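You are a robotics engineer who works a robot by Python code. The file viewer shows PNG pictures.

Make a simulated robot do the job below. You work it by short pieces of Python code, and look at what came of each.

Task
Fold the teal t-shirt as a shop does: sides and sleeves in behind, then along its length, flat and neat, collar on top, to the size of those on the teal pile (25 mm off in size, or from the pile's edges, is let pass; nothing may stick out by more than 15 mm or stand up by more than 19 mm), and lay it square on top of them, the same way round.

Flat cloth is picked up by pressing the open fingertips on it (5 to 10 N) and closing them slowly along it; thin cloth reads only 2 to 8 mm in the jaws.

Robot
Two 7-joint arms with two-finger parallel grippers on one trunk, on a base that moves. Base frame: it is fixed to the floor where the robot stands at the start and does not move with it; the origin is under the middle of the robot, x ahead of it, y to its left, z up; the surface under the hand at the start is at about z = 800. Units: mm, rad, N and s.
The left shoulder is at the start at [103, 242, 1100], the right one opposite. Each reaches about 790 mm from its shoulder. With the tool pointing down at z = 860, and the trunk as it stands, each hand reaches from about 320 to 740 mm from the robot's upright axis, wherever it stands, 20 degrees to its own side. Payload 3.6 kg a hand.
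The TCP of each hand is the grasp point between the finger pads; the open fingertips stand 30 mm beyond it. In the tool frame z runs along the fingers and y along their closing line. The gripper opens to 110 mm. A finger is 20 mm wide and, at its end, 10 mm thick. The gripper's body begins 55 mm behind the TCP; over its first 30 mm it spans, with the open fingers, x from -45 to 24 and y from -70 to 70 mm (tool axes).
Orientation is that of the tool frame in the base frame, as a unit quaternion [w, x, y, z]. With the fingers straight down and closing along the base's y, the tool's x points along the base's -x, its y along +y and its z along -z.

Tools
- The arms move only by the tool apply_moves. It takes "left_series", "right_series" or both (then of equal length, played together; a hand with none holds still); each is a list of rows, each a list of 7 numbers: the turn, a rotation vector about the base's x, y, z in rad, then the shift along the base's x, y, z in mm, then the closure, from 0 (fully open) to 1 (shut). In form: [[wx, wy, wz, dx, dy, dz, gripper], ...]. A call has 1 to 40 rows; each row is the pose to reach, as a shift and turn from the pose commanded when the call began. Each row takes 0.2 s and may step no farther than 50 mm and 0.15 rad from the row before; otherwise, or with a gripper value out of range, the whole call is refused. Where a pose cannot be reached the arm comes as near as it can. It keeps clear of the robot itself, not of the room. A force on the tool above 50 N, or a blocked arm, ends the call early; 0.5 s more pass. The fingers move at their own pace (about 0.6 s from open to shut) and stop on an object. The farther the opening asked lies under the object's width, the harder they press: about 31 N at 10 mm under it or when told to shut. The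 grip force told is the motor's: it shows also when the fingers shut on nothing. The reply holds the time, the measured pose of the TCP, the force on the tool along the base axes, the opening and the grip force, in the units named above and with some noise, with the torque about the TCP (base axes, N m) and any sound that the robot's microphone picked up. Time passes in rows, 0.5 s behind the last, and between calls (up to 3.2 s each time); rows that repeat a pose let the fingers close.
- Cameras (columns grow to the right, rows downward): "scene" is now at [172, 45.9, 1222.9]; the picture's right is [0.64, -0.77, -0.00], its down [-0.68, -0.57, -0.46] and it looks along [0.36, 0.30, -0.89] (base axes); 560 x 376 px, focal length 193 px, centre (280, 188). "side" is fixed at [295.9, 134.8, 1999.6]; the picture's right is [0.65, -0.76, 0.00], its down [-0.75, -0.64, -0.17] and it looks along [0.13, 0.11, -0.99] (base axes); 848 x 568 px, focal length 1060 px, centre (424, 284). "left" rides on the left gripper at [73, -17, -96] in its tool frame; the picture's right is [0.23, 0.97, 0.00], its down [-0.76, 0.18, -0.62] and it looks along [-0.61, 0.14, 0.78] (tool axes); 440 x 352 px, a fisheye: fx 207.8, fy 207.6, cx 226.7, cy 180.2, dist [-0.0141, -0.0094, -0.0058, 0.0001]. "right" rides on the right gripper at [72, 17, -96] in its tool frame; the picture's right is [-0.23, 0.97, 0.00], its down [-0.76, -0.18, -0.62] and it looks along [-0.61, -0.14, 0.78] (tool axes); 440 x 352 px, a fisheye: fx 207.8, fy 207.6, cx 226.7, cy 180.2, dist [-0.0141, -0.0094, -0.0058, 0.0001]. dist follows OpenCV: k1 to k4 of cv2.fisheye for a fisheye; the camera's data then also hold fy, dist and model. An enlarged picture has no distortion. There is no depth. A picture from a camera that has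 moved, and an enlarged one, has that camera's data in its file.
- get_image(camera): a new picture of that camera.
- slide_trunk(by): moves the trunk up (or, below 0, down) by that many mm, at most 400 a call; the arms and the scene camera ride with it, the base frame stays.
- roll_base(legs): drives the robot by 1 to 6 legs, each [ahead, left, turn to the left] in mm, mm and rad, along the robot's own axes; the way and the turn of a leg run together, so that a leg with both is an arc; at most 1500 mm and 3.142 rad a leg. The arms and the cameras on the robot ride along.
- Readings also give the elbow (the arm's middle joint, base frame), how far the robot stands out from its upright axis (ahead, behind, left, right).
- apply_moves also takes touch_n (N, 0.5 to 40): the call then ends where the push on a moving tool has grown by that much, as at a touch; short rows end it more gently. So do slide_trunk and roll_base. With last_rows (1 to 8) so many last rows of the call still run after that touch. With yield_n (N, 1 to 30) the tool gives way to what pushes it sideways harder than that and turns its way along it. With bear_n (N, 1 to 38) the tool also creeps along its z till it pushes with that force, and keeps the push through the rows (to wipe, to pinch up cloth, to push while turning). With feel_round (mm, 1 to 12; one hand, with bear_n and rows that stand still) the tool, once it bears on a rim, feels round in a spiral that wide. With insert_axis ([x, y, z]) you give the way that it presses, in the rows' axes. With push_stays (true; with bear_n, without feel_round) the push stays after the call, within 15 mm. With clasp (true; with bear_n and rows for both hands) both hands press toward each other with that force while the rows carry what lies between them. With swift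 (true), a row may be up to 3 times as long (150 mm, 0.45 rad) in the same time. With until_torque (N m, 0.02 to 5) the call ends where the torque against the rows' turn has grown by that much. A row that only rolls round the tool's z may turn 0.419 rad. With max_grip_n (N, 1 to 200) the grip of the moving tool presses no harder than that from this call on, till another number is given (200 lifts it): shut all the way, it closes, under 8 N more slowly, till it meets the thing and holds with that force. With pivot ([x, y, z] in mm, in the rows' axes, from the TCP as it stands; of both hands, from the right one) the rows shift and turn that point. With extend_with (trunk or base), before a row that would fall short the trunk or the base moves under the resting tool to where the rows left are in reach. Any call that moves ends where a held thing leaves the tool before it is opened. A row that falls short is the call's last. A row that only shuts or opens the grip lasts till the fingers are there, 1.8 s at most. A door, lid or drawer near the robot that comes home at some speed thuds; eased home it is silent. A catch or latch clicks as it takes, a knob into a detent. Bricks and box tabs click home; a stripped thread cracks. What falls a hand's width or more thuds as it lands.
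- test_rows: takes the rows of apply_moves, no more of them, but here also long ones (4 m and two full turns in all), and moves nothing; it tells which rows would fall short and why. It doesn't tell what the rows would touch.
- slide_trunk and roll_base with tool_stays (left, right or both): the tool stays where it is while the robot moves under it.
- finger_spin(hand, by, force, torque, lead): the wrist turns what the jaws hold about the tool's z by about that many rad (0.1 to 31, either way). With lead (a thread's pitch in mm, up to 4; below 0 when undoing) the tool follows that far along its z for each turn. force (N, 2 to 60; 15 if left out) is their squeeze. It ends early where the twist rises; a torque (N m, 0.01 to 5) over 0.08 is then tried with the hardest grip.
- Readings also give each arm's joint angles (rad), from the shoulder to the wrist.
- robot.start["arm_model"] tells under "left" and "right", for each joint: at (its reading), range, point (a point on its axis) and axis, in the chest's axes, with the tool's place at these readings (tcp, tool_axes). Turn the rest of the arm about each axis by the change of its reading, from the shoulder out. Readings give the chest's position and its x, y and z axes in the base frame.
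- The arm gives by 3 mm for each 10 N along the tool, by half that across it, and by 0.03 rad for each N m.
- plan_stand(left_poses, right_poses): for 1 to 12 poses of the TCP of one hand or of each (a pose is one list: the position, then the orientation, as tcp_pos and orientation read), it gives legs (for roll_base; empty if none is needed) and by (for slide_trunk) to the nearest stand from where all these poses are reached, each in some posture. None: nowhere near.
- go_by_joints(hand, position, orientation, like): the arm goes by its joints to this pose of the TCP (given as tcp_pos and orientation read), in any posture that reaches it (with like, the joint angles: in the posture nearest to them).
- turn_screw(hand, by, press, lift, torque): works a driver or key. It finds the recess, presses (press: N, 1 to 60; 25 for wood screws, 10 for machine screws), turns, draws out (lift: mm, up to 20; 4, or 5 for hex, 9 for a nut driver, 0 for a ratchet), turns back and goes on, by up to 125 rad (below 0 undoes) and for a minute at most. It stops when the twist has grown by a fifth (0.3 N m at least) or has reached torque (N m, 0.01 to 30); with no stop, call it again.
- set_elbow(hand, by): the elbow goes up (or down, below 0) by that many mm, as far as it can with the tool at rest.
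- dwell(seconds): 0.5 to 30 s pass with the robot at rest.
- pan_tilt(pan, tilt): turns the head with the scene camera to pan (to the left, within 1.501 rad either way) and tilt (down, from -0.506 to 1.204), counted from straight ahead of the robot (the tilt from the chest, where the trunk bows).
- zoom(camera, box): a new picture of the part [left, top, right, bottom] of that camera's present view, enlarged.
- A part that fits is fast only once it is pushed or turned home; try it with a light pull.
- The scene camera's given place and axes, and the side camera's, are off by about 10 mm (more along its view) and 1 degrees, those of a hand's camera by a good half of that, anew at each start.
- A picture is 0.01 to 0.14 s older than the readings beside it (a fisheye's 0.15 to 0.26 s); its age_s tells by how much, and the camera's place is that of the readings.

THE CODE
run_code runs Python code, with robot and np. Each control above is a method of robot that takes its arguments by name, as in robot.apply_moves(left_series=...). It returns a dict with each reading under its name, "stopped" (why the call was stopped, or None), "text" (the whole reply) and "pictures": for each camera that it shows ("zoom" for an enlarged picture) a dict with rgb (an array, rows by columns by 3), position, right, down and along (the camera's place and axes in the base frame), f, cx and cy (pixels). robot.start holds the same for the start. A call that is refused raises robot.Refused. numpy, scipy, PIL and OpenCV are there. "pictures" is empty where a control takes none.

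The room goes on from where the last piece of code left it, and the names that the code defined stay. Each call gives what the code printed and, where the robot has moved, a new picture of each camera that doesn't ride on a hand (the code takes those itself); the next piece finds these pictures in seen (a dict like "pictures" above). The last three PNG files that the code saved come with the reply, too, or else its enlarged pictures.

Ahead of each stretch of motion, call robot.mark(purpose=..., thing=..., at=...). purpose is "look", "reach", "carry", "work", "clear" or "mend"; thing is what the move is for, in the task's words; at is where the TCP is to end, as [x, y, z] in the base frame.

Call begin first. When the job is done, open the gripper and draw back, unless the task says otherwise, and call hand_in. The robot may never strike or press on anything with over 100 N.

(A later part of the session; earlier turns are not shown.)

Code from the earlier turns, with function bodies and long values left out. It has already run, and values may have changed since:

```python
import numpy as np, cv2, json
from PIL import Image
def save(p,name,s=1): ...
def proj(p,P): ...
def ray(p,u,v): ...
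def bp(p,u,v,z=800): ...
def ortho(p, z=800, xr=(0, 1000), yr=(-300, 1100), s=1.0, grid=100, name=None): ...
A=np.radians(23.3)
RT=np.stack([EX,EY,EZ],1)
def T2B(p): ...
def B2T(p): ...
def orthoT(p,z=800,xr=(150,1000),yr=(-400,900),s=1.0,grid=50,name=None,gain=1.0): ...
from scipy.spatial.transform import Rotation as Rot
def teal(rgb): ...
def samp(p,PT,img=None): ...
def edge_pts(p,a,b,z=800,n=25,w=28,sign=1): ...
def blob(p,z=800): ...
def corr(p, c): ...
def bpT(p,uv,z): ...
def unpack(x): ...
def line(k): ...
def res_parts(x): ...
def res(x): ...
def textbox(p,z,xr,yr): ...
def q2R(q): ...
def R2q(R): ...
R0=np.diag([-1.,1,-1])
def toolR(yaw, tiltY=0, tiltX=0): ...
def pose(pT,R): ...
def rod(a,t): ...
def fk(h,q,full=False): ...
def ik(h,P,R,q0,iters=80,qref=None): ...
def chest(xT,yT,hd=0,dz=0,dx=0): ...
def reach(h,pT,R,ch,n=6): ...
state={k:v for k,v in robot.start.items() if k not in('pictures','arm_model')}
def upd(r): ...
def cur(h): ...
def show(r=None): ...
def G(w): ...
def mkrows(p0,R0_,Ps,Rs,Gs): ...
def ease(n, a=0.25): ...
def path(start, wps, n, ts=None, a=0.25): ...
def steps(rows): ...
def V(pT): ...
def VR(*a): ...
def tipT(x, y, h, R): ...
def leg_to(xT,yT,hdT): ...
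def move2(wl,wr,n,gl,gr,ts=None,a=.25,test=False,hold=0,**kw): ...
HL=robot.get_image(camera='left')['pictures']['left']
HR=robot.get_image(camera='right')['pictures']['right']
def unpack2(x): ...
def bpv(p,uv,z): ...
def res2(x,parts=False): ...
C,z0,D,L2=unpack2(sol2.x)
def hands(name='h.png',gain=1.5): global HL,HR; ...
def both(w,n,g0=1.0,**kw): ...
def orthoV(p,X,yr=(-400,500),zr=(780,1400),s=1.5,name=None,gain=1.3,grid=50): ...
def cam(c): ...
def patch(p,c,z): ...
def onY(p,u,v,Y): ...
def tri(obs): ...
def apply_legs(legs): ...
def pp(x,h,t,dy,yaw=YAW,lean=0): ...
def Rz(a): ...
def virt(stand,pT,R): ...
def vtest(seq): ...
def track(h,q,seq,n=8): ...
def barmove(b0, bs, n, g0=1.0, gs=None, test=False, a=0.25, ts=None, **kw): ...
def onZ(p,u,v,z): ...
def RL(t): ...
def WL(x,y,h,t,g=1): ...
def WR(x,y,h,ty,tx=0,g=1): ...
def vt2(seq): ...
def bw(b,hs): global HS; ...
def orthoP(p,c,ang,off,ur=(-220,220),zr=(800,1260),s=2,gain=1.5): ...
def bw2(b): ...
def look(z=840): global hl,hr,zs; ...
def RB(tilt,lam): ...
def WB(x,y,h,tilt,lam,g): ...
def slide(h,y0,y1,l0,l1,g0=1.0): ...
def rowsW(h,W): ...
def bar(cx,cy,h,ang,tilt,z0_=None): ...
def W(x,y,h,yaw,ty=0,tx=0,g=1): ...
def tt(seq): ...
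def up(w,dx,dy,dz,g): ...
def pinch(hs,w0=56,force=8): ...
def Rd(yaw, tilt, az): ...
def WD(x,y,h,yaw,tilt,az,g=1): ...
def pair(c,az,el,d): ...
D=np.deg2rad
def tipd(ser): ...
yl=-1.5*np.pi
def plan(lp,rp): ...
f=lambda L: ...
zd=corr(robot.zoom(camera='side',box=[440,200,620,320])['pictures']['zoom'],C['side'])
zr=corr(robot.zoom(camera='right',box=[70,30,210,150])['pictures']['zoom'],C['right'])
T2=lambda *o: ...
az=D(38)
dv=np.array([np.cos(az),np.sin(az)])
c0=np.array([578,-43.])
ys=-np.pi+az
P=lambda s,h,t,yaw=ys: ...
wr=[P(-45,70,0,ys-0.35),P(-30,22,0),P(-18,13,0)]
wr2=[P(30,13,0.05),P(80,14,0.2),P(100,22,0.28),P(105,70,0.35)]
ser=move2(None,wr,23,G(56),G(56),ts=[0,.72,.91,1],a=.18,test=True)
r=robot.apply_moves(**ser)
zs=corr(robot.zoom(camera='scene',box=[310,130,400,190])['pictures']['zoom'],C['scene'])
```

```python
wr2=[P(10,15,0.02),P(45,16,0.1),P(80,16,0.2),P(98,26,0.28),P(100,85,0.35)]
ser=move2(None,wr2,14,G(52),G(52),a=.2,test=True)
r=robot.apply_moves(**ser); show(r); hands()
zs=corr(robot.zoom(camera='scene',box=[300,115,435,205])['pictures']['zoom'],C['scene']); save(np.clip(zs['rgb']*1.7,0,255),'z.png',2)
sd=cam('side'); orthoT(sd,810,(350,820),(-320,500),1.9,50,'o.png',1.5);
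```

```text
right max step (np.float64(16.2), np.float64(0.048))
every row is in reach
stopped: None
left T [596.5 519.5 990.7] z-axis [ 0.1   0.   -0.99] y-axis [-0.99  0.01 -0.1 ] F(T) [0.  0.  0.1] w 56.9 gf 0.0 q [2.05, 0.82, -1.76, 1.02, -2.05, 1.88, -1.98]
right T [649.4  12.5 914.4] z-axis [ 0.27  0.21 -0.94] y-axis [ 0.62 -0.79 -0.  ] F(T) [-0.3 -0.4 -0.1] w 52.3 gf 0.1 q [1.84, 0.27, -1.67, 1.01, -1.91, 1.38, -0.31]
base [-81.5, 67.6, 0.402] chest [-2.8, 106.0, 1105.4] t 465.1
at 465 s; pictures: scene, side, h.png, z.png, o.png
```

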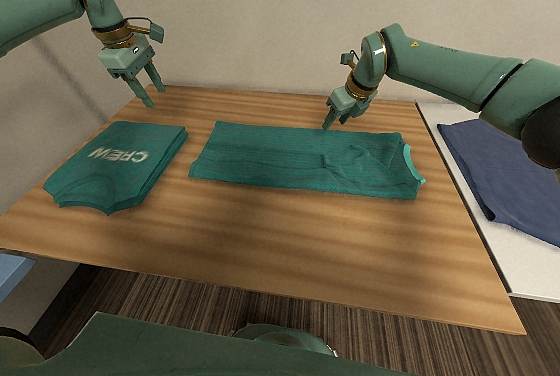

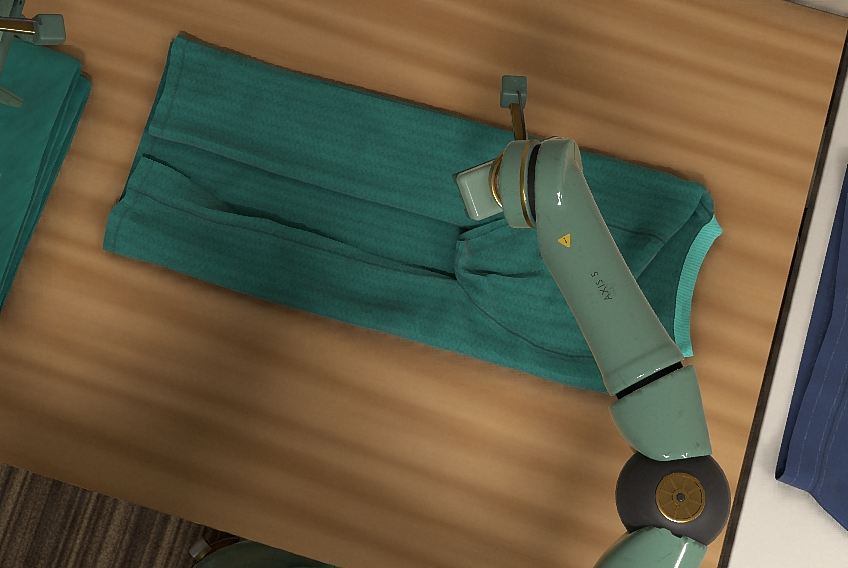

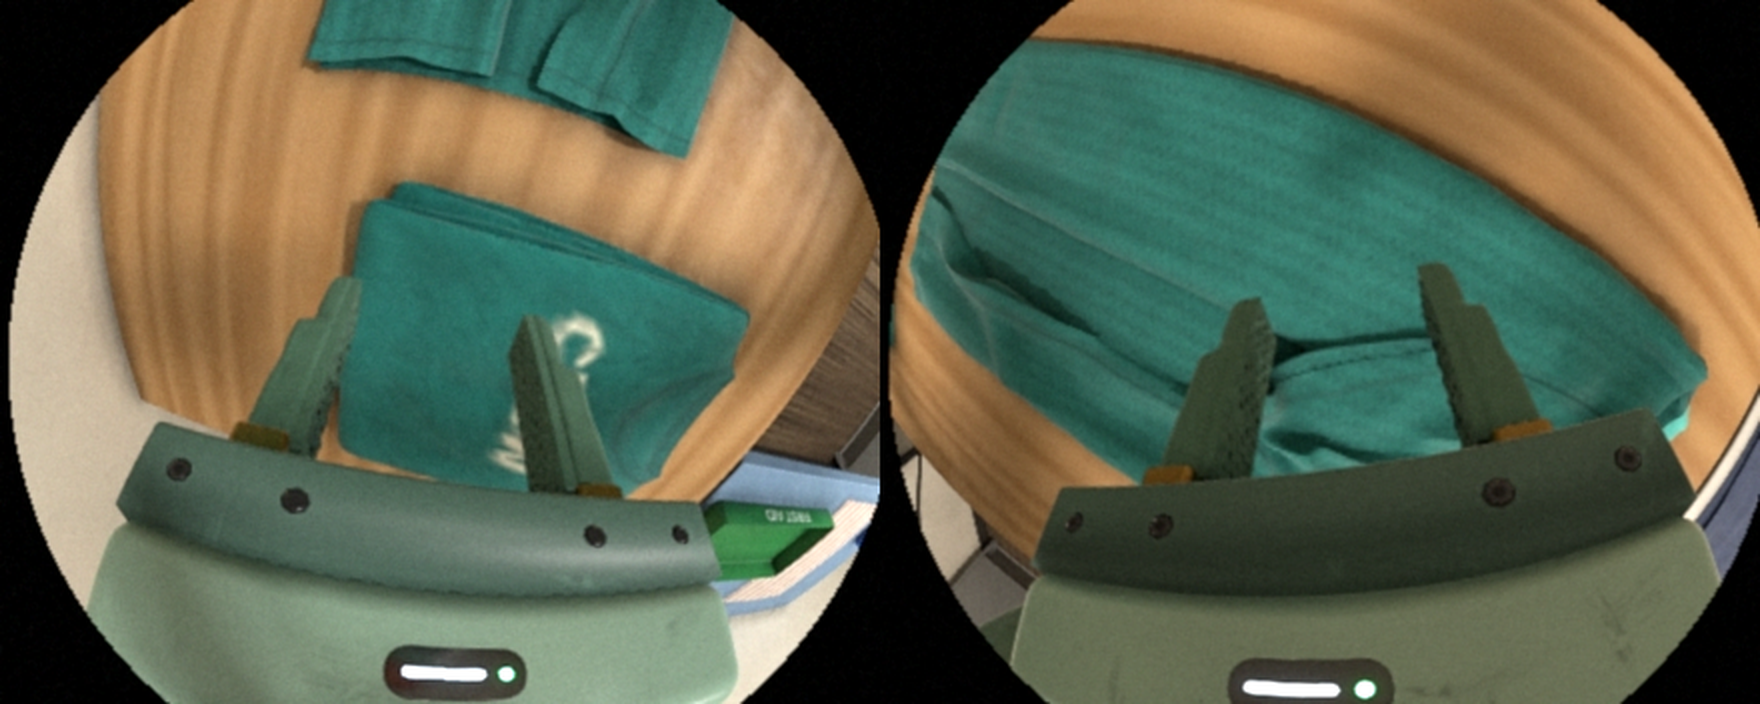

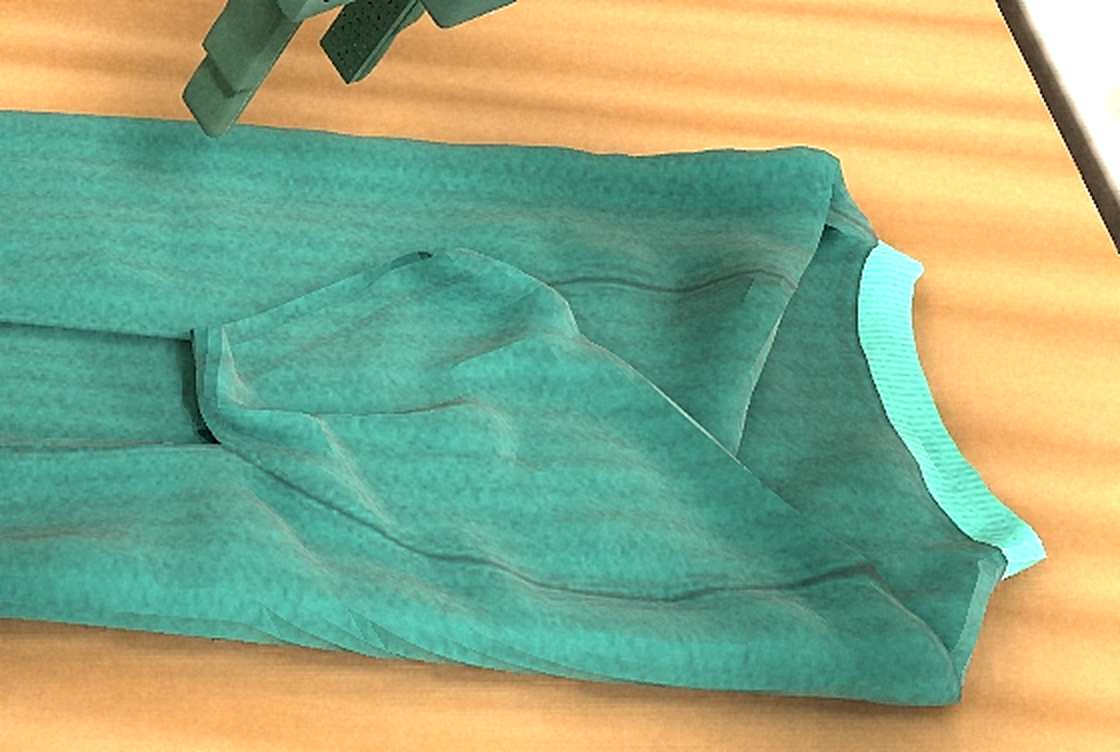

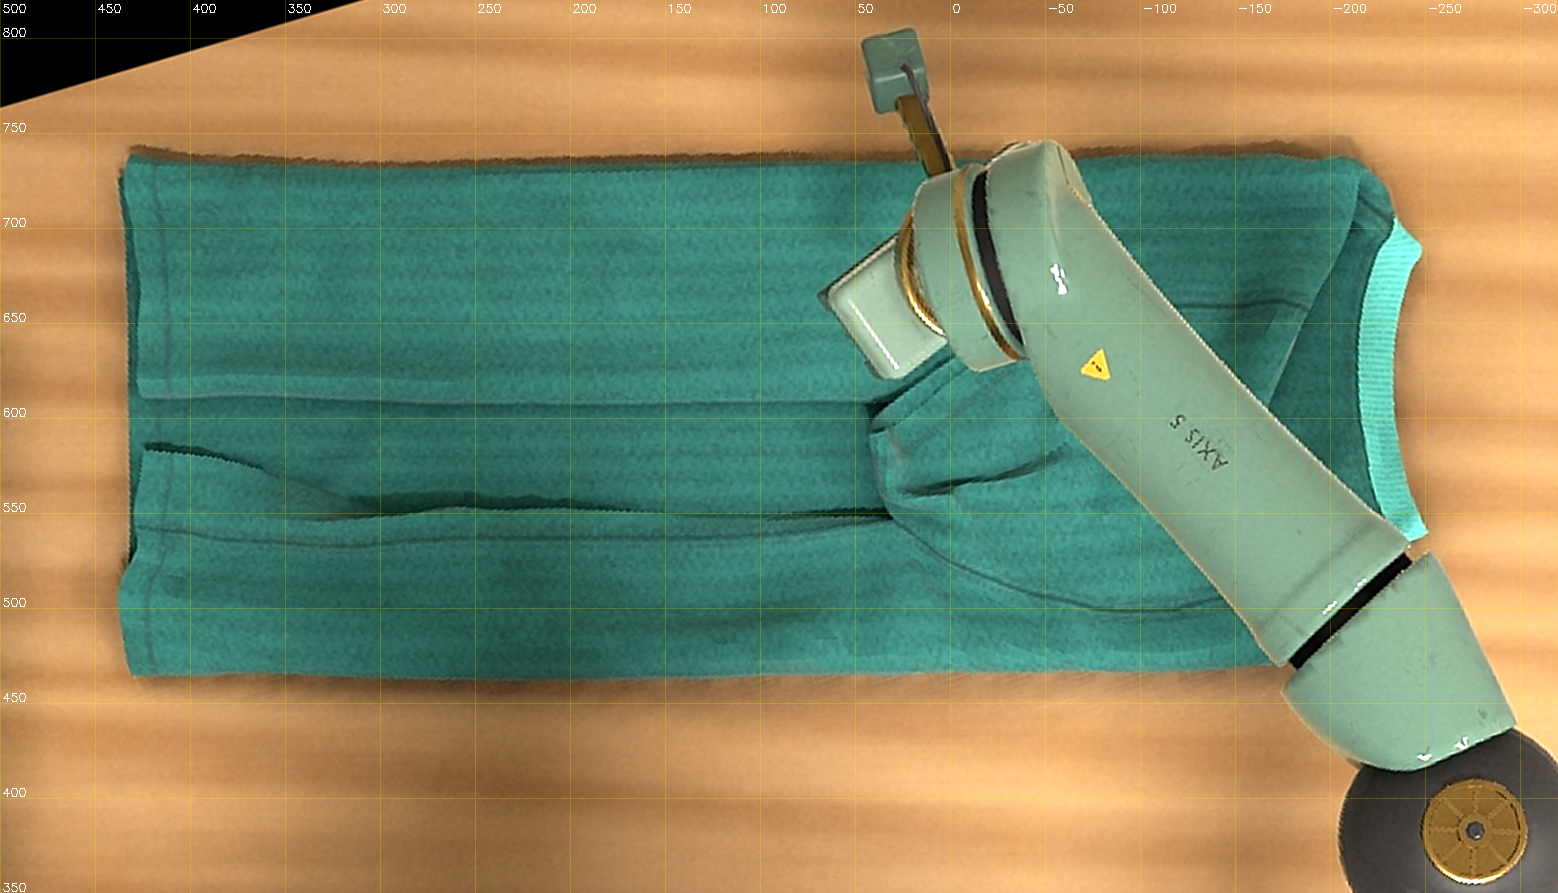

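```python
def Rl(lean,roll,yaw=yl):
    # lean>0: fingers point +Y' ; roll>0: fingers point +X'
    return RT@Rot.from_rotvec([lean,0,0]).as_matrix()@Rot.from_rotvec([0,-roll,0]).as_matrix()@Rz(yaw)@R0
def WQ(x,y,h,lean,roll,g=1): R=Rl(lean,roll); return (tipT(x,y,h,R),R,g)
print(np.round(RT.T@Rl(.5,.2)[:,2],2))
def ok(seq):
    t=vt2(seq); return 'OK' if 'every row' in t else ' | '.join(l[:135] for l in t.split('\n'))
pre=lambda st:(st,WQ(620,st[1]+60,200,0,0),WQ(440,st[1]-120,200,0,0))
mid0=((-48,94,0),WQ(596,520,160,0,0.1),WD(560,0,150,-3.6,0,0))
for st in ((-20,430,-0.35),(-20,480,-0.4),(-20,400,-0.25),(-20,350,-0.2)):
    print(st,ok([mid0,pre(st),(st,WQ(709,415,2,-0.35,-0.05),WQ(492,415,2,-0.35,0.05))]))
for st in ((-20,-200,-0.35),(-20,-270,-0.3),(-20,-330,-0.25),(-20,-250,-0.15)):
    for ln,ro in((0.5,0),(0.7,0),(0.7,0.3)):
        print(st,ln,ro,ok([mid0,pre(st),(st,WQ(686,-150,120,0.2,0),WQ(515,-150,120,0.2,0.1)),(st,WQ(686,-190,35,ln,ro),WQ(515,-190,35,ln,ro+0.1))]))
```

```text
[ 0.2   0.47 -0.86]
(-20, 430, -0.35) right hand would fall short: row 3 (row 3: joint 2 at its end (1 is at the shoulder); short by 45.0 mm and 0.07 rad; no clear posture r
(-20, 480, -0.4) right hand would fall short: row 3 (row 3: joint 2 at its end (1 is at the shoulder); short by 21.0 mm and 0.035 rad; the last pose is 
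(-20, 400, -0.25) right hand would fall short: row 3 (row 3: joint 2 at its end (1 is at the shoulder); short by 28.0 mm and 0.035 rad; no clear posture 
(-20, 350, -0.2) right hand would fall short: row 3 (row 3: joint 2 at its end (1 is at the shoulder); short by 52.0 mm and 0.07 rad; no clear posture r
(-20, -200, -0.35) 0.5 0 OK
(-20, -200, -0.35) 0.7 0 left hand would fall short: row 4 (row 4: the arm is stretched; short by 23.0 mm and 0.105 rad; the last pose is in reach with the trun
(-20, -200, -0.35) 0.7 0.3 OK
(-20, -270, -0.3) 0.5 0 right hand would fall short: row 3, 4 (row 3: joint 2 at its end (1 is at the shoulder); short by 44.0 mm and 0.035 rad; another postur
(-20, -270, -0.3) 0.7 0 right hand would fall short: row 3, 4 (row 3: joint 2 at its end (1 is at the shoulder); short by 44.0 mm and 0.035 rad; another postur
(-20, -270, -0.3) 0.7 0.3 right hand would fall short: row 3, 4 (row 3: joint 2 at its end (1 is at the shoulder); short by 44.0 mm and 0.035 rad; another postur
(-20, -330, -0.25) 0.5 0 right hand would fall short: row 3, 4 (row 3: joint 2 at its end (1 is at the shoulder); short by 84.0 mm and 0.052 rad; another postur
(-20, -330, -0.25) 0.7 0 right hand would fall short: row 3, 4 (row 3: joint 2 at its end (1 is at the shoulder); short by 84.0 mm and 0.052 rad; another postur
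(-20, -330, -0.25) 0.7 0.3 right hand would fall short: row 3, 4 (row 3: joint 2 at its end (1 is at the shoulder); short by 84.0 mm and 0.052 rad; another postur
(-20, -250, -0.15) 0.5 0 left hand would fall short: row 4 (row 4: the arm would meet the other arm; short by 59.0 mm and 0.175 rad; the last pose is in reach w
(-20, -250, -0.15) 0.7 0 left hand would fall short: row 4 (row 4: the arm is stretched; short by 72.0 mm and 0.332 rad; the last pose is in reach with the trun
(-20, -250, -0.15) 0.7 0.3 OK
at 465 s; pictures: scene, side
```

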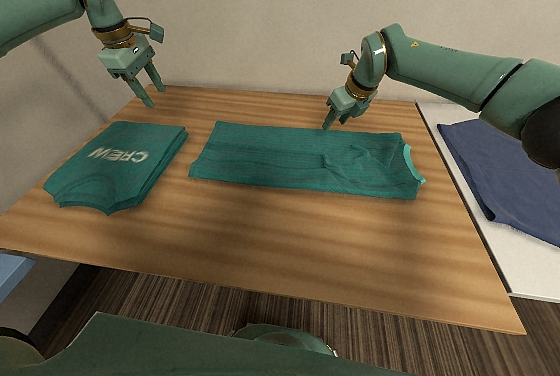

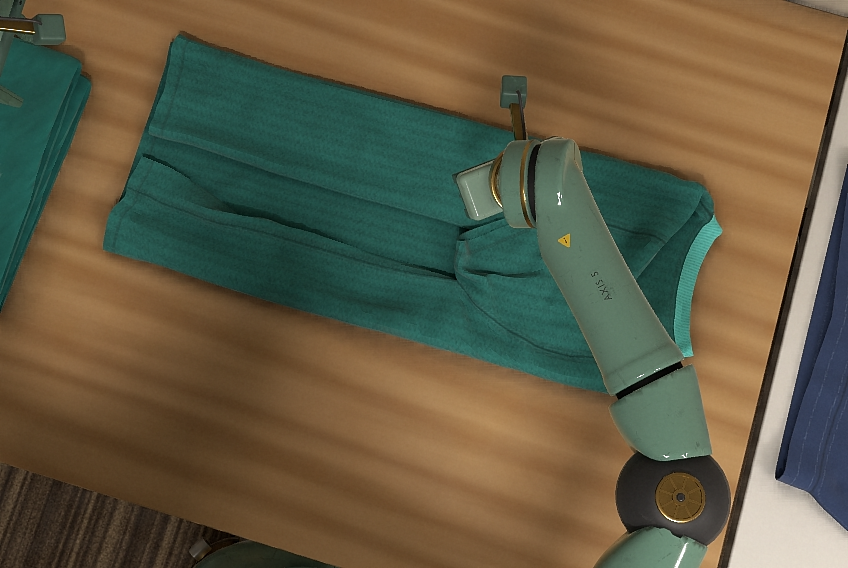

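```python
for st in ((-20,500,-0.3),(-20,470,-0.25),(-20,520,-0.35),(-20,450,-0.2),(-20,500,-0.35)):
    print(st,ok([mid0,pre(st),(st,WQ(709,415,2,-0.33,-0.05),WQ(492,415,2,-0.33,0.05)),(st,WQ(686,415,2,-0.33,-0.05),WQ(515,415,2,-0.33,0.05)),(st,WQ(686,370,150,-0.15,0),WQ(515,370,150,-0.15,0.05)),(st,WQ(686,280,230,0,0.1),WQ(515,280,230,0,0.1))]))
for st in ((-20,-180,-0.35),(-20,-150,-0.35),(-20,-120,-0.35),(-20,-150,-0.3)):
    for ln,ro in((0.55,0.05),(0.65,0.2)):
        print(st,ln,ro,ok([mid0,pre(st),(st,WQ(686,-150,120,0.2,0),WQ(515,-150,120,0.2,0.1)),(st,WQ(686,-190,35,ln,ro),WQ(515,-190,35,ln,ro+0.1))]))
    print(' step5',ok([mid0,pre(st),(st,WQ(709,-170,2,0,-0.05),WQ(492,-170,2,0,0.05)),(st,WQ(686,-170,2,0,-0.05),WQ(515,-170,2,0,0.05))]))
```

```text
(-20, 500, -0.3) left hand would fall short: row 3, 5, 6 (row 3: the arm is stretched; short by 14.0 mm and 0.017 rad; no clear posture reaches the last
(-20, 470, -0.25) left hand would fall short: row 3, 5, 6 (row 3: the arm is stretched; short by 20.0 mm and 0.035 rad; no clear posture reaches the last
(-20, 520, -0.35) left hand would fall short: row 3, 5, 6 (row 3: the arm is stretched; short by 6.0 mm and 0.0 rad; no clear posture reaches the last po
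(-20, 450, -0.2) left hand would fall short: row 3, 5, 6 (row 3: the arm is stretched; short by 33.0 mm and 0.052 rad; no clear posture reaches the last
(-20, 500, -0.35) left hand would fall short: row 6 (row 6: the arm is stretched; short by 118.0 mm and 0.175 rad; no clear posture reaches the last pose
(-20, -180, -0.35) 0.55 0.05 left hand would fall short: row 4 (row 4: the arm is stretched; short by 5.0 mm and 0.017 rad; the last pose is in reach with the trunk
(-20, -180, -0.35) 0.65 0.2 OK
 step5 right hand would fall short: row 4 (row 4: joint 2 at its end (1 is at the shoulder); short by 12.0 mm and 0.0 rad; the last pose is in
(-20, -150, -0.35) 0.55 0.05 left hand would fall short: row 4 (row 4: the arm is stretched; short by 33.0 mm and 0.122 rad; the last pose is in reach with the trun
(-20, -150, -0.35) 0.65 0.2 left hand would fall short: row 4 (row 4: the arm is stretched; short by 8.0 mm and 0.035 rad; the last pose is in reach with the trunk
 step5 OK
(-20, -120, -0.35) 0.55 0.05 left hand would fall short: row 4 (row 4: the arm is stretched; short by 63.0 mm and 0.227 rad; the last pose is in reach with the trun
(-20, -120, -0.35) 0.65 0.2 left hand would fall short: row 4 (row 4: the arm is stretched; short by 44.0 mm and 0.209 rad; the last pose is in reach with the trun
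 step5 left hand would fall short: row 3 (row 3: the arm is stretched; short by 13.0 mm and 0.0 rad; another posture of the arm reaches the la
(-20, -150, -0.3) 0.55 0.05 left hand would fall short: row 4 (row 4: the arm is stretched; short by 57.0 mm and 0.209 rad; the last pose is in reach with the trun
(-20, -150, -0.3) 0.65 0.2 left hand would fall short: row 4 (row 4: the arm is stretched; short by 35.0 mm and 0.157 rad; the last pose is in reach with the trun
 step5 left hand would fall short: row 3 (row 3: the arm is stretched; short by 15.0 mm and 0.0 rad; another posture of the arm reaches the la
at 465 s; pictures: scene, side
```

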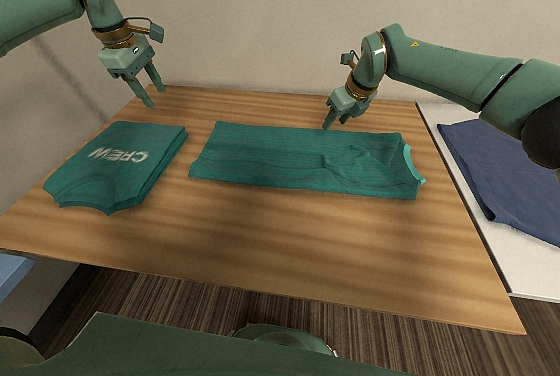

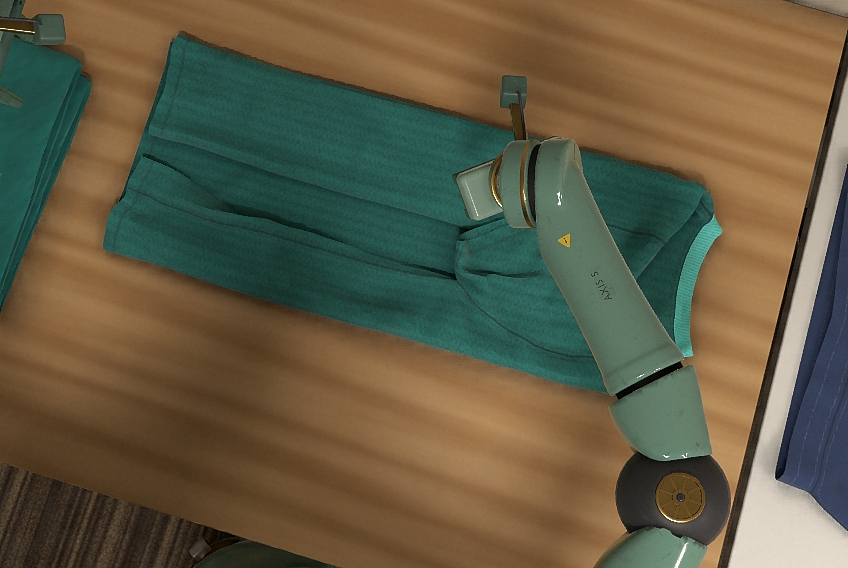

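```python
def WA(x,y,h,lean,roll,g=1): R=Rl(lean,roll,-np.pi); return (tipT(x,y,h,R),R,g)
def two(y,h,ln,rl,rr,xl=693,xr=508,g=1): return WA(xl,y,h,ln,rl,g),WA(xr,y,h,ln,rr,g)
preA=lambda st:(st,WA(620,st[1]+60,200,0,0.3),WA(440,st[1]-120,200,0,0.3))
for st in ((-15,400,-0.25),(-15,350,-0.25),(-15,350,-0.15),(-15,420,-0.3)):
    print(st,ok([preA(st),(st,*two(410,2,0,0.25,0.25)),(st,*two(385,120,0.1,0.4,0.4)),(st,*two(320,210,0.2,0.55,0.55))]))
for st in ((-15,-60,-0.3),(-15,-110,-0.3),(-15,-150,-0.35)):
    for ln,ro in((0.4,0.45),(0.6,0.45)):
        print(st,ln,ro,ok([preA(st),(st,*two(-100,210,0.2,0.55,0.55)),(st,*two(-165,30,ln,ro,ro)),(st,*two(-215,40,ln,ro,ro))]))
```

```text
(-15, 400, -0.25) OK
(-15, 350, -0.25) OK
(-15, 350, -0.15) OK
(-15, 420, -0.3) OK
(-15, -60, -0.3) 0.4 0.45 left hand would fall short: row 4 (row 4: joint 2 at its end (1 is at the shoulder); short by 28.0 mm and 0.0 rad; the last pose is in 
(-15, -60, -0.3) 0.6 0.45 left hand would fall short: row 3, 4 (row 3: the arm is stretched; short by 17.0 mm and 0.035 rad; the last pose is in reach with the t
(-15, -110, -0.3) 0.4 0.45 OK
(-15, -110, -0.3) 0.6 0.45 left hand would fall short: row 4 (row 4: the arm is stretched; short by 17.0 mm and 0.0 rad; the last pose is in reach with the trunk 
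(-15, -150, -0.35) 0.4 0.45 OK
(-15, -150, -0.35) 0.6 0.45 OK
at 465 s; pictures: scene, side
```

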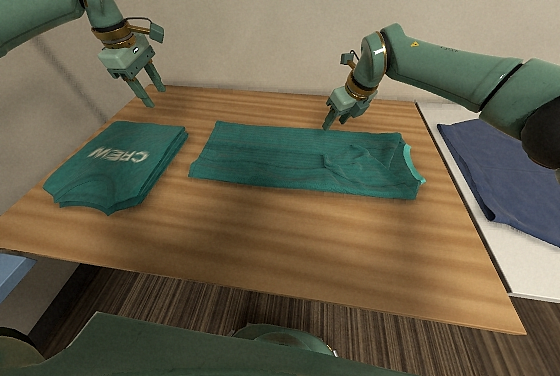

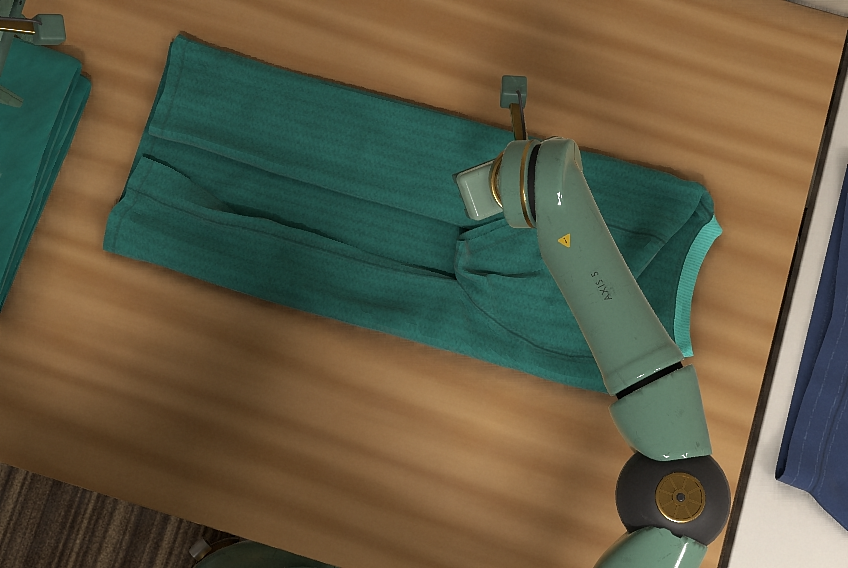

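```python
for hd_ in (-0.3,-0.35,-0.4):
  for y0 in (310,340):
    st=(-20,y0,hd_); st2=(-20,y0-430,hd_)
    print(st,'A',ok([preA(st),(st,*two(408,2,0,0.3,0.3)),(st,*two(385,80,0.08,0.4,0.4)),(st,*two(322,165,0.2,0.45,0.45))]))
    print('   B',ok([preA(st2),(st2,*two(-108,165,0.2,0.45,0.45)),(st2,*two(-165,30,0.5,0.45,0.45)),(st2,*two(-205,40,0.45,0.45,0.45))]))
    print('   5',ok([mid0,pre(st2),(st2,WQ(709,-170,2,-0.15,-0.05),WQ(492,-170,2,0,0.05)),(st2,WQ(686,-170,2,-0.15,-0.05),WQ(515,-170,2,0,0.05))]))
```

```text
(-20, 310, -0.3) A right hand would fall short: row 2, 3 (row 2: joint 2 at its end (1 is at the shoulder); short by 39.0 mm and 0.0 rad; another posture 
   B OK
   5 left hand would fall short: row 3 (row 3: the arm is stretched; short by 14.0 mm and 0.0 rad; another posture of the arm reaches the la
(-20, 340, -0.3) A right hand would fall short: row 2 (row 2: joint 2 at its end (1 is at the shoulder); short by 4.0 mm and 0.0 rad; another posture of t
   B OK
   5 left hand would fall short: row 3 (row 3: the arm is stretched; short by 33.0 mm and 0.017 rad; another posture of the arm reaches the 
(-20, 310, -0.35) A right hand would fall short: row 2, 3 (row 2: joint 2 at its end (1 is at the shoulder); short by 64.0 mm and 0.0 rad; another posture 
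   B OK
   5 OK
(-20, 340, -0.35) A right hand would fall short: row 2 (row 2: joint 2 at its end (1 is at the shoulder); short by 31.0 mm and 0.0 rad; another posture of 
   B OK
   5 left hand would fall short: row 3 (row 3: the arm is stretched; short by 11.0 mm and 0.0 rad; another posture of the arm reaches the la
(-20, 310, -0.4) A right hand would fall short: row 2, 3 (row 2: joint 2 at its end (1 is at the shoulder); short by 89.0 mm and 0.0 rad; another posture 
   B OK
   5 OK
(-20, 340, -0.4) A right hand would fall short: row 2, 3 (row 2: joint 2 at its end (1 is at the shoulder); short by 56.0 mm and 0.0 rad; another posture 
   B OK
   5 OK
at 465 s; pictures: scene, side
```

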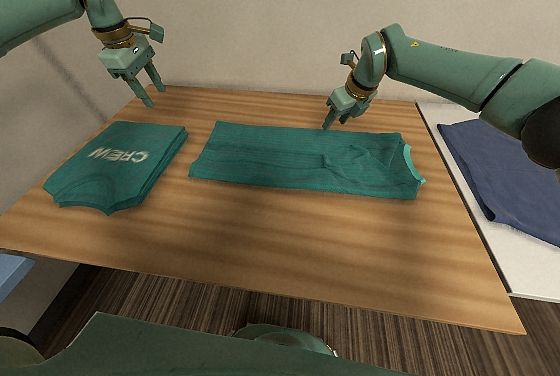

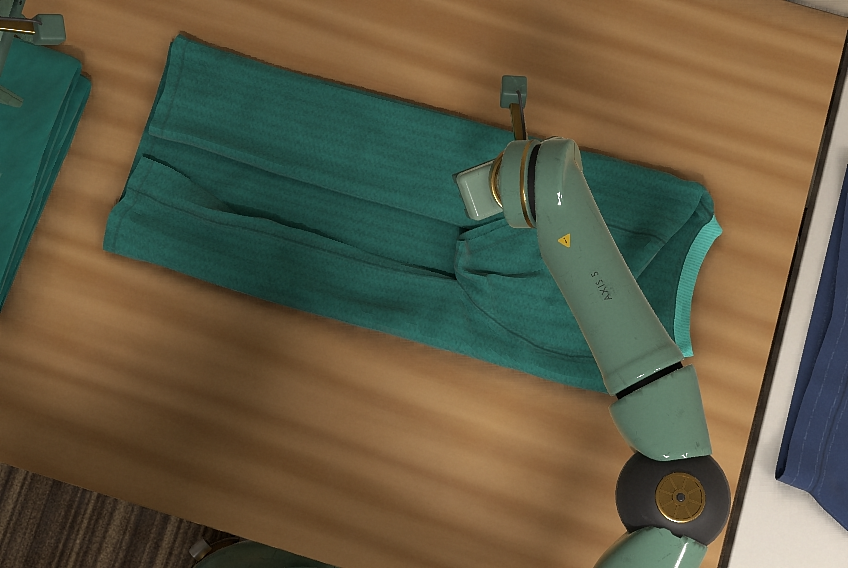

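```python
S1=(-20,358,-0.3)
def V(st,w): p,R=virt(st,w[0],w[1]); return (B2T(p),R,w[2])
L,Rr=two(408,95,0,0.3,0.3,g=G(58))
wl=[V(S1,L)]; wr=[V(S1,Rr)]
print(np.round(wl[0][0]),np.round(wr[0][0]))
ser=move2(wl,wr,18,G(56),G(52),test=True)
if 'every row' in robot.test_rows(**ser)['text']:
    robot.mark(purpose='reach',thing='hem corners of the teal t-shirt',at=T2B(two(408,0,0,0.3,0.3)[0][0]).tolist())
    r=robot.apply_moves(**ser); show(r)
    r=robot.roll_base(legs=[leg_to(*S1)]); show(r)
    x,y,hd=state['robot x, y, heading']; print(B2T([x,y,0]),hd-A)
    hands()
    hl=corr(HL,C['left']); hr=corr(HR,C['right'])
    a=orthoT(hl,808,(430,770),(320,500),3,25,None,1.5); b=orthoT(hr,808,(430,770),(320,500),3,25,None,1.5); c=orthoT(cam('scene'),808,(430,770),(320,500),3,25,None,1.5)
    Image.fromarray(np.hstack([a,b,c])).save('o.png')
```

```text
[611. 347. 925.] [434. 293. 925.]
left max step (np.float64(12.5), np.float64(0.127))
right max step (np.float64(24.0), np.float64(0.025))
every row is in reach
stopped: None
left T [610.3 347.1 924.8] z-axis [ 0.29  0.09 -0.95] y-axis [ 0.3  -0.95  0.  ] F(T) [-0.1  0.4  0.5] w 56.9 gf 0.2 q [1.76, 0.65, -1.48, 1.4, -2.43, 1.78, 0.5]
right T [433.5 293.  924.5] z-axis [ 0.29  0.09 -0.95] y-axis [ 0.3  -0.95  0.  ] F(T) [-0.3 -0.6 -0.1] w 58.5 gf 0.0 q [1.94, -0.36, -1.7, 1.2, -2.17, 1.62, 0.79]
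base [-81.5, 67.6, 0.402] chest [-2.9, 106.0, 1105.4] t 469.2
stopped: None
left T [681.9 406.7 925. ] z-axis [ 0.3  -0.   -0.96] y-axis [ 0.01 -1.    0.  ] F(T) [-0.1  0.  -0.1] w 56.9 gf 0.1 q [1.76, 0.65, -1.48, 1.4, -2.43, 1.78, 0.5]
right T [496.3 405.7 924.7] z-axis [ 0.3  -0.   -0.95] y-axis [ 0.01 -1.    0.  ] F(T) [-0.5 -0.7 -0.1] w 58.5 gf 0.1 q [1.94, -0.36, -1.7, 1.2, -2.17, 1.62, 0.79]
base [-157.0, 320.2, 0.11] chest [-74.9, 331.7, 1105.5] t 471.4
[-17.54241195 356.18717521   0.        ] -0.2966617157146788
at 471 s; pictures: scene, side, h.png, o.png
```

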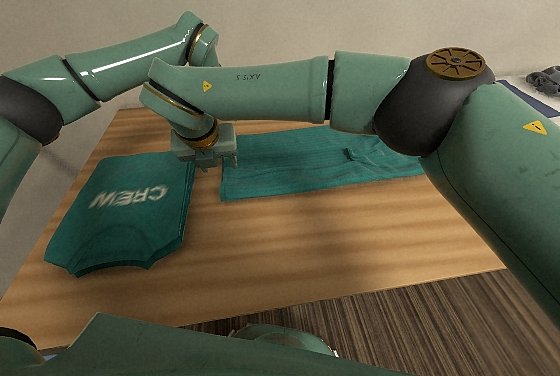

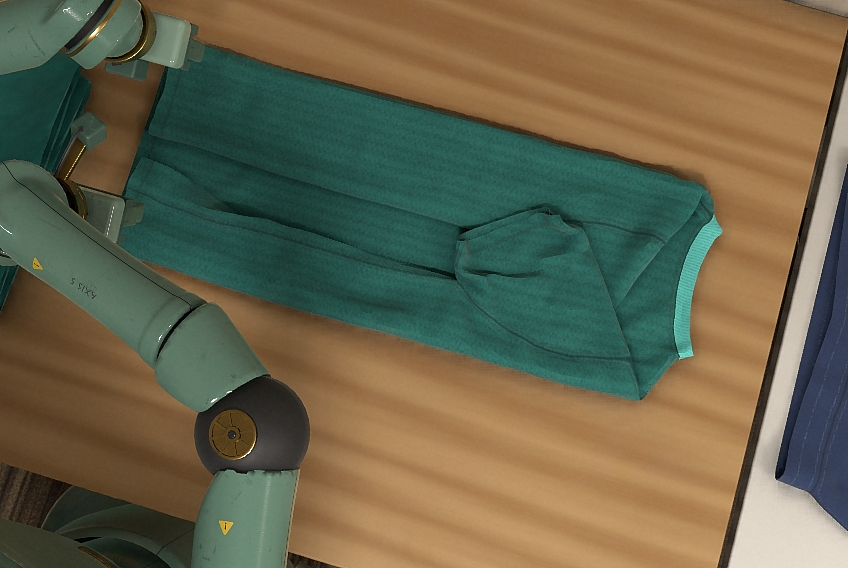

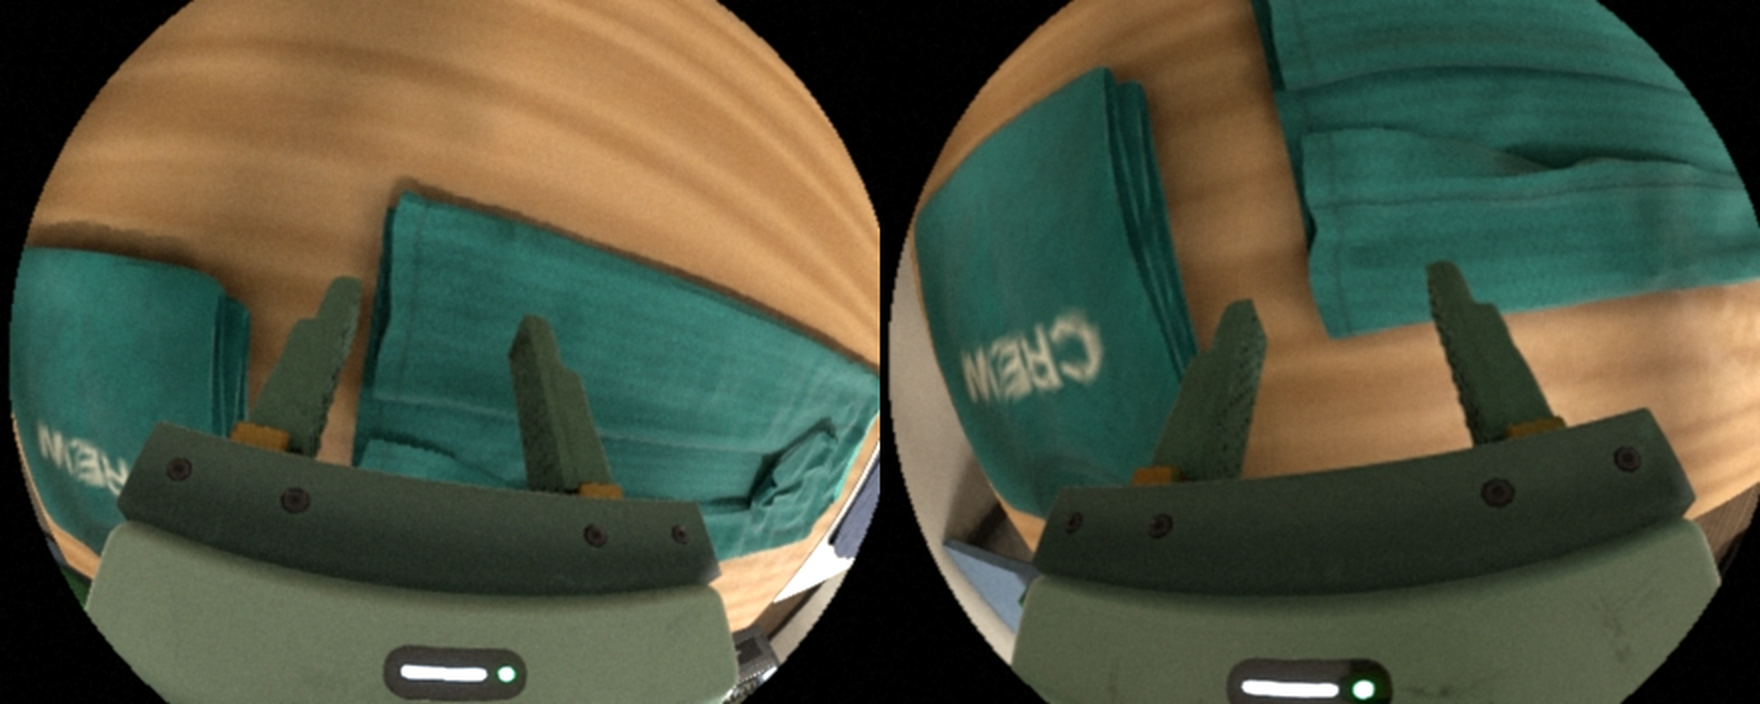

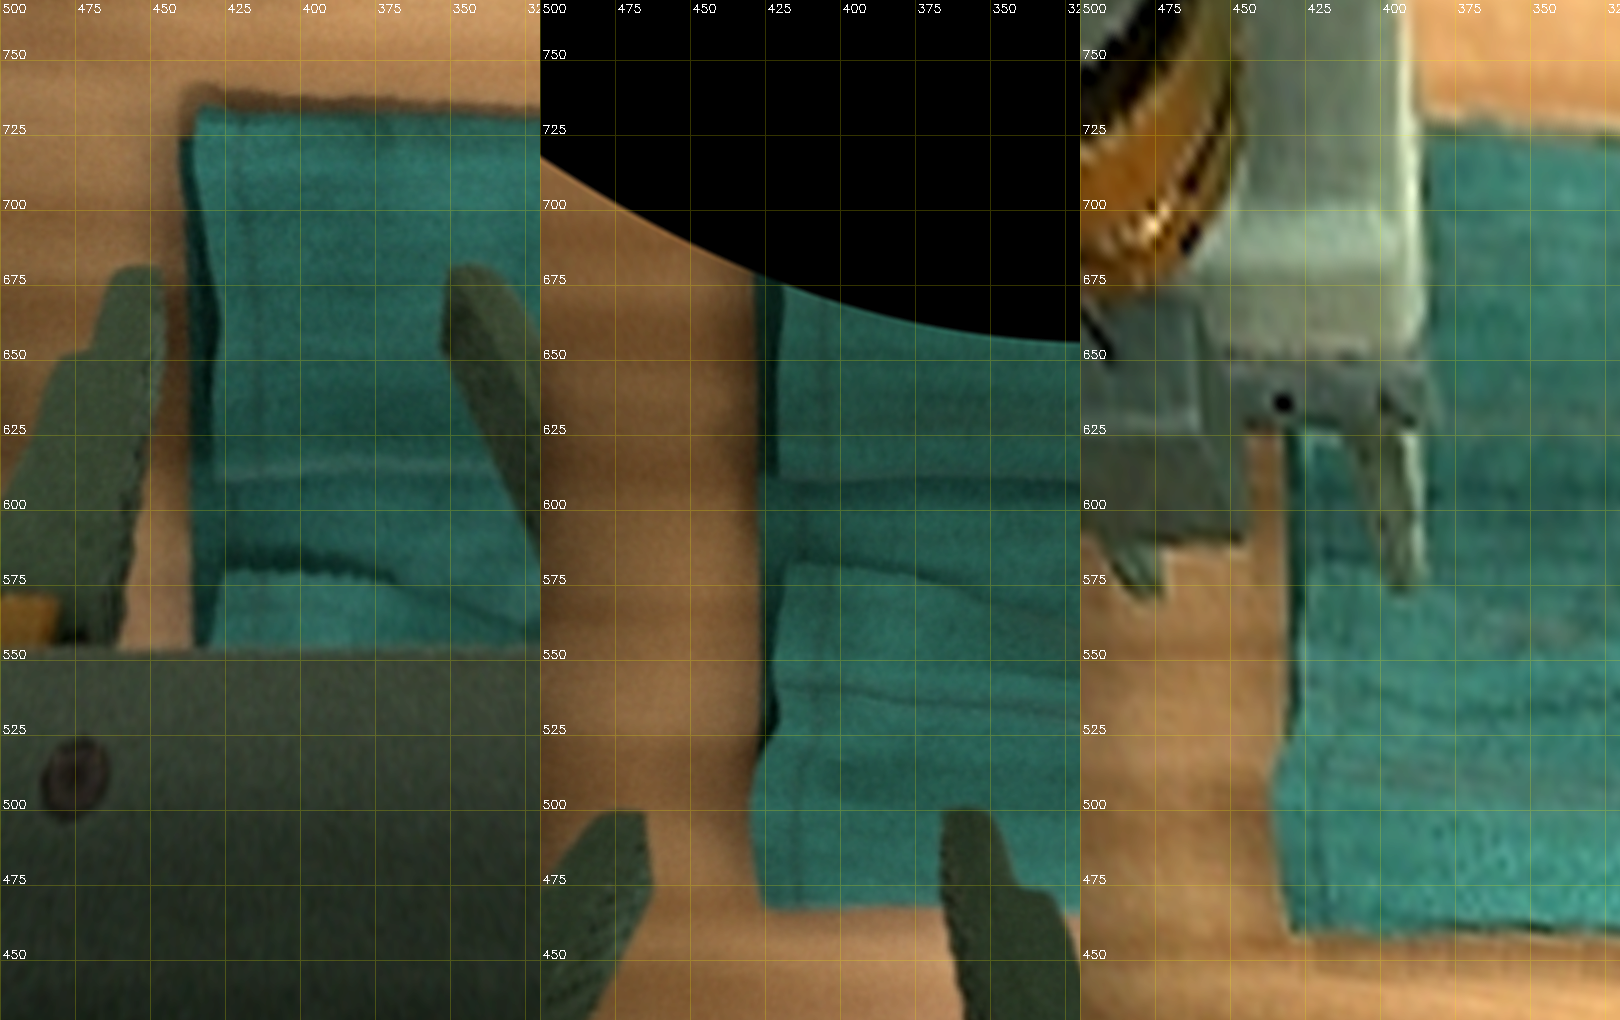

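```python
gl=G(58)
wl=[WA(694,413,8,-0.06,0.3,gl)]; wr=[WA(507,403.5,9,-0.06,0.3,gl)]
ser=move2(wl,wr,7,gl,gl,a=.4,test=True)
assert 'every row' in robot.test_rows(**ser)['text']
r=robot.apply_moves(**ser); show(r)
def pinch2(dirs,w0,force=8,ws=None):
    # dirs: {hand: unit vector in T along which the hand shifts so that one finger stays still}
    seq=ws or [w0,w0,w0]+list(np.arange(w0-6,9,-6))+[4,0,0]
    ser={h+'_series':[[0,0,0,*map(float,T2B(np.array(d)*(w0-max(w,6))/2)),G(w)] for w in seq] for h,d in dirs.items()}
    r=robot.apply_moves(**ser,bear_n=force); show(r); return r
hands()
```

```text
left max step (np.float64(17.5), np.float64(0.011))
right max step (np.float64(17.1), np.float64(0.012))
every row is in reach
stopped: None
left T [685.3 414.6 837.4] z-axis [ 0.3  -0.06 -0.95] y-axis [ 0.   -1.    0.06] F(T) [ 0.3 -0.   0. ] w 56.9 gf 0.1 q [1.56, 0.67, -1.43, 1.37, -2.44, 1.55, 0.57]
right T [498.  405.4 838.7] z-axis [ 0.29 -0.05 -0.95] y-axis [ 0.   -1.    0.06] F(T) [-0.3 -0.5  0.6] w 58.5 gf 0.1 q [1.72, -0.41, -1.76, 1.1, -2.36, 1.61, 0.78]
base [-157.0, 320.2, 0.11] chest [-74.7, 332.1, 1105.4] t 473.2
at 473 s; pictures: scene, side, h.png
```

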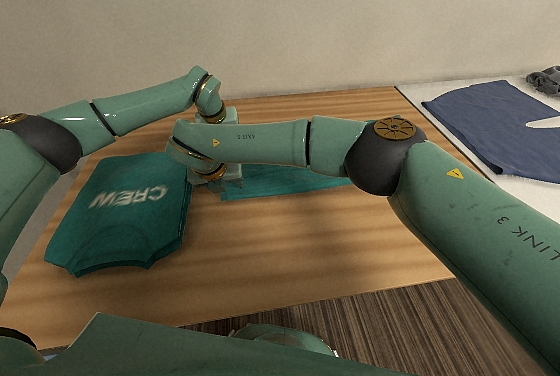

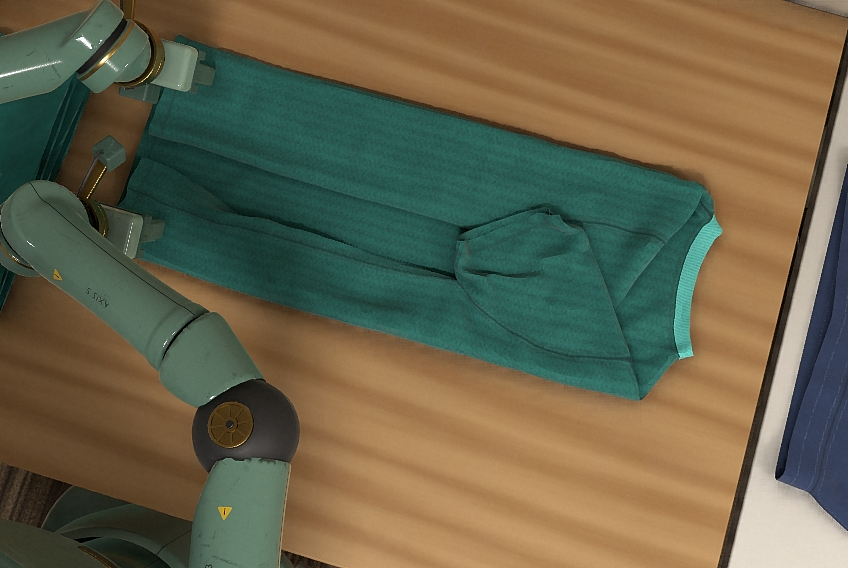

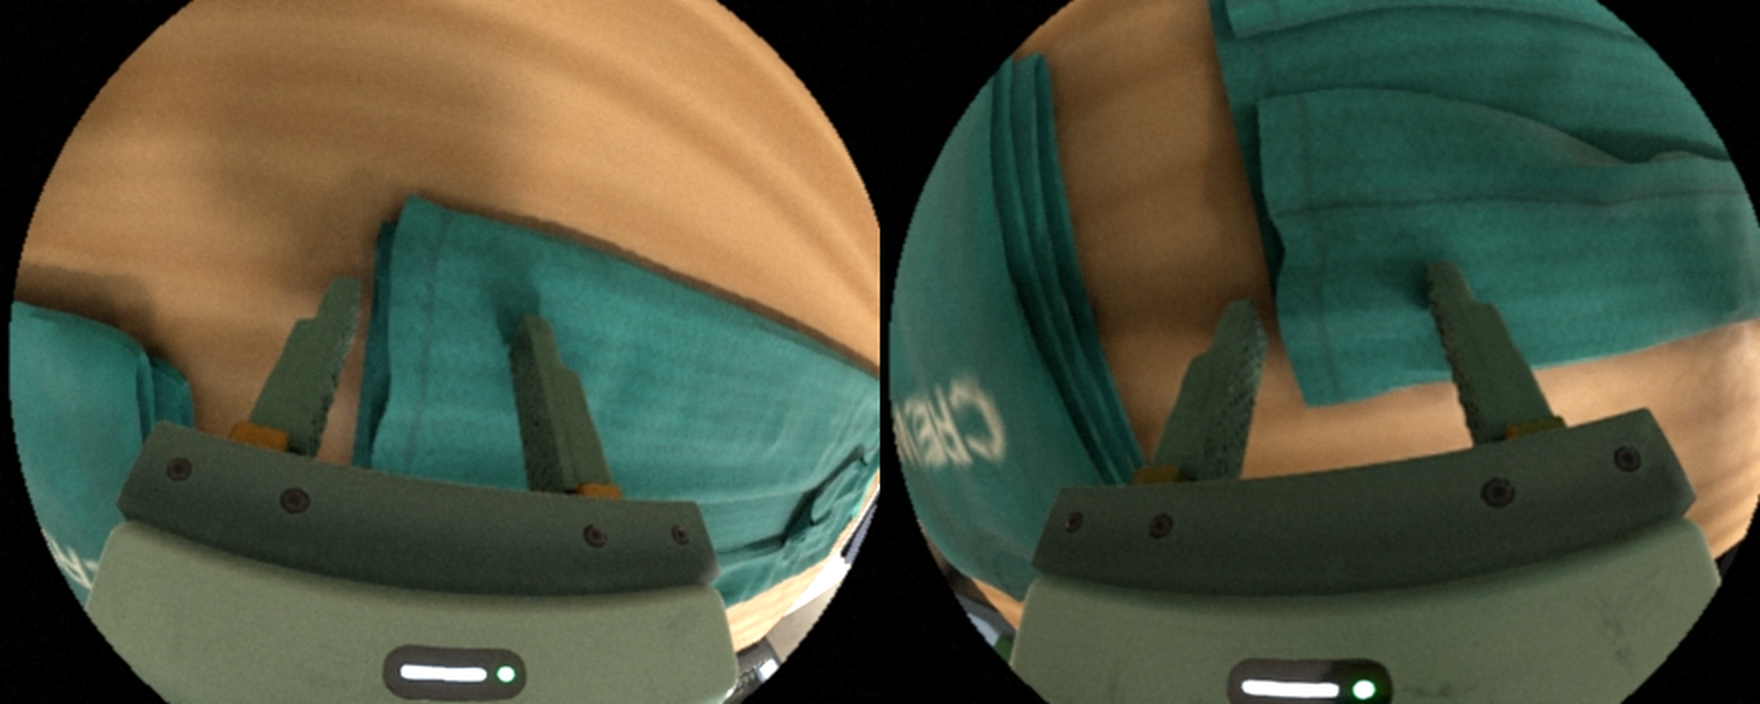

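```python
r=pinch2({'left':(0,-1,0),'right':(0,-1,0)},58); hands()
```

```text
stopped: None
left T [688.5 389.  830.5] z-axis [ 0.3  -0.06 -0.95] y-axis [ 0.   -1.    0.06] F(T) [-0.7  2.5  8.3] w 6.2 gf 28.6 q [1.55, 0.59, -1.44, 1.29, -2.45, 1.54, 0.59]
right T [499.6 380.4 833.4] z-axis [ 0.3  -0.06 -0.95] y-axis [ 0.   -1.    0.06] F(T) [-0.4  1.3  8.4] w 5.1 gf 30.9 q [1.72, -0.33, -1.78, 1.18, -2.37, 1.59, 0.81]
base [-157.0, 320.2, 0.11] chest [-76.2, 331.5, 1105.8] t 476.4
at 476 s; pictures: scene, side, h.png
```

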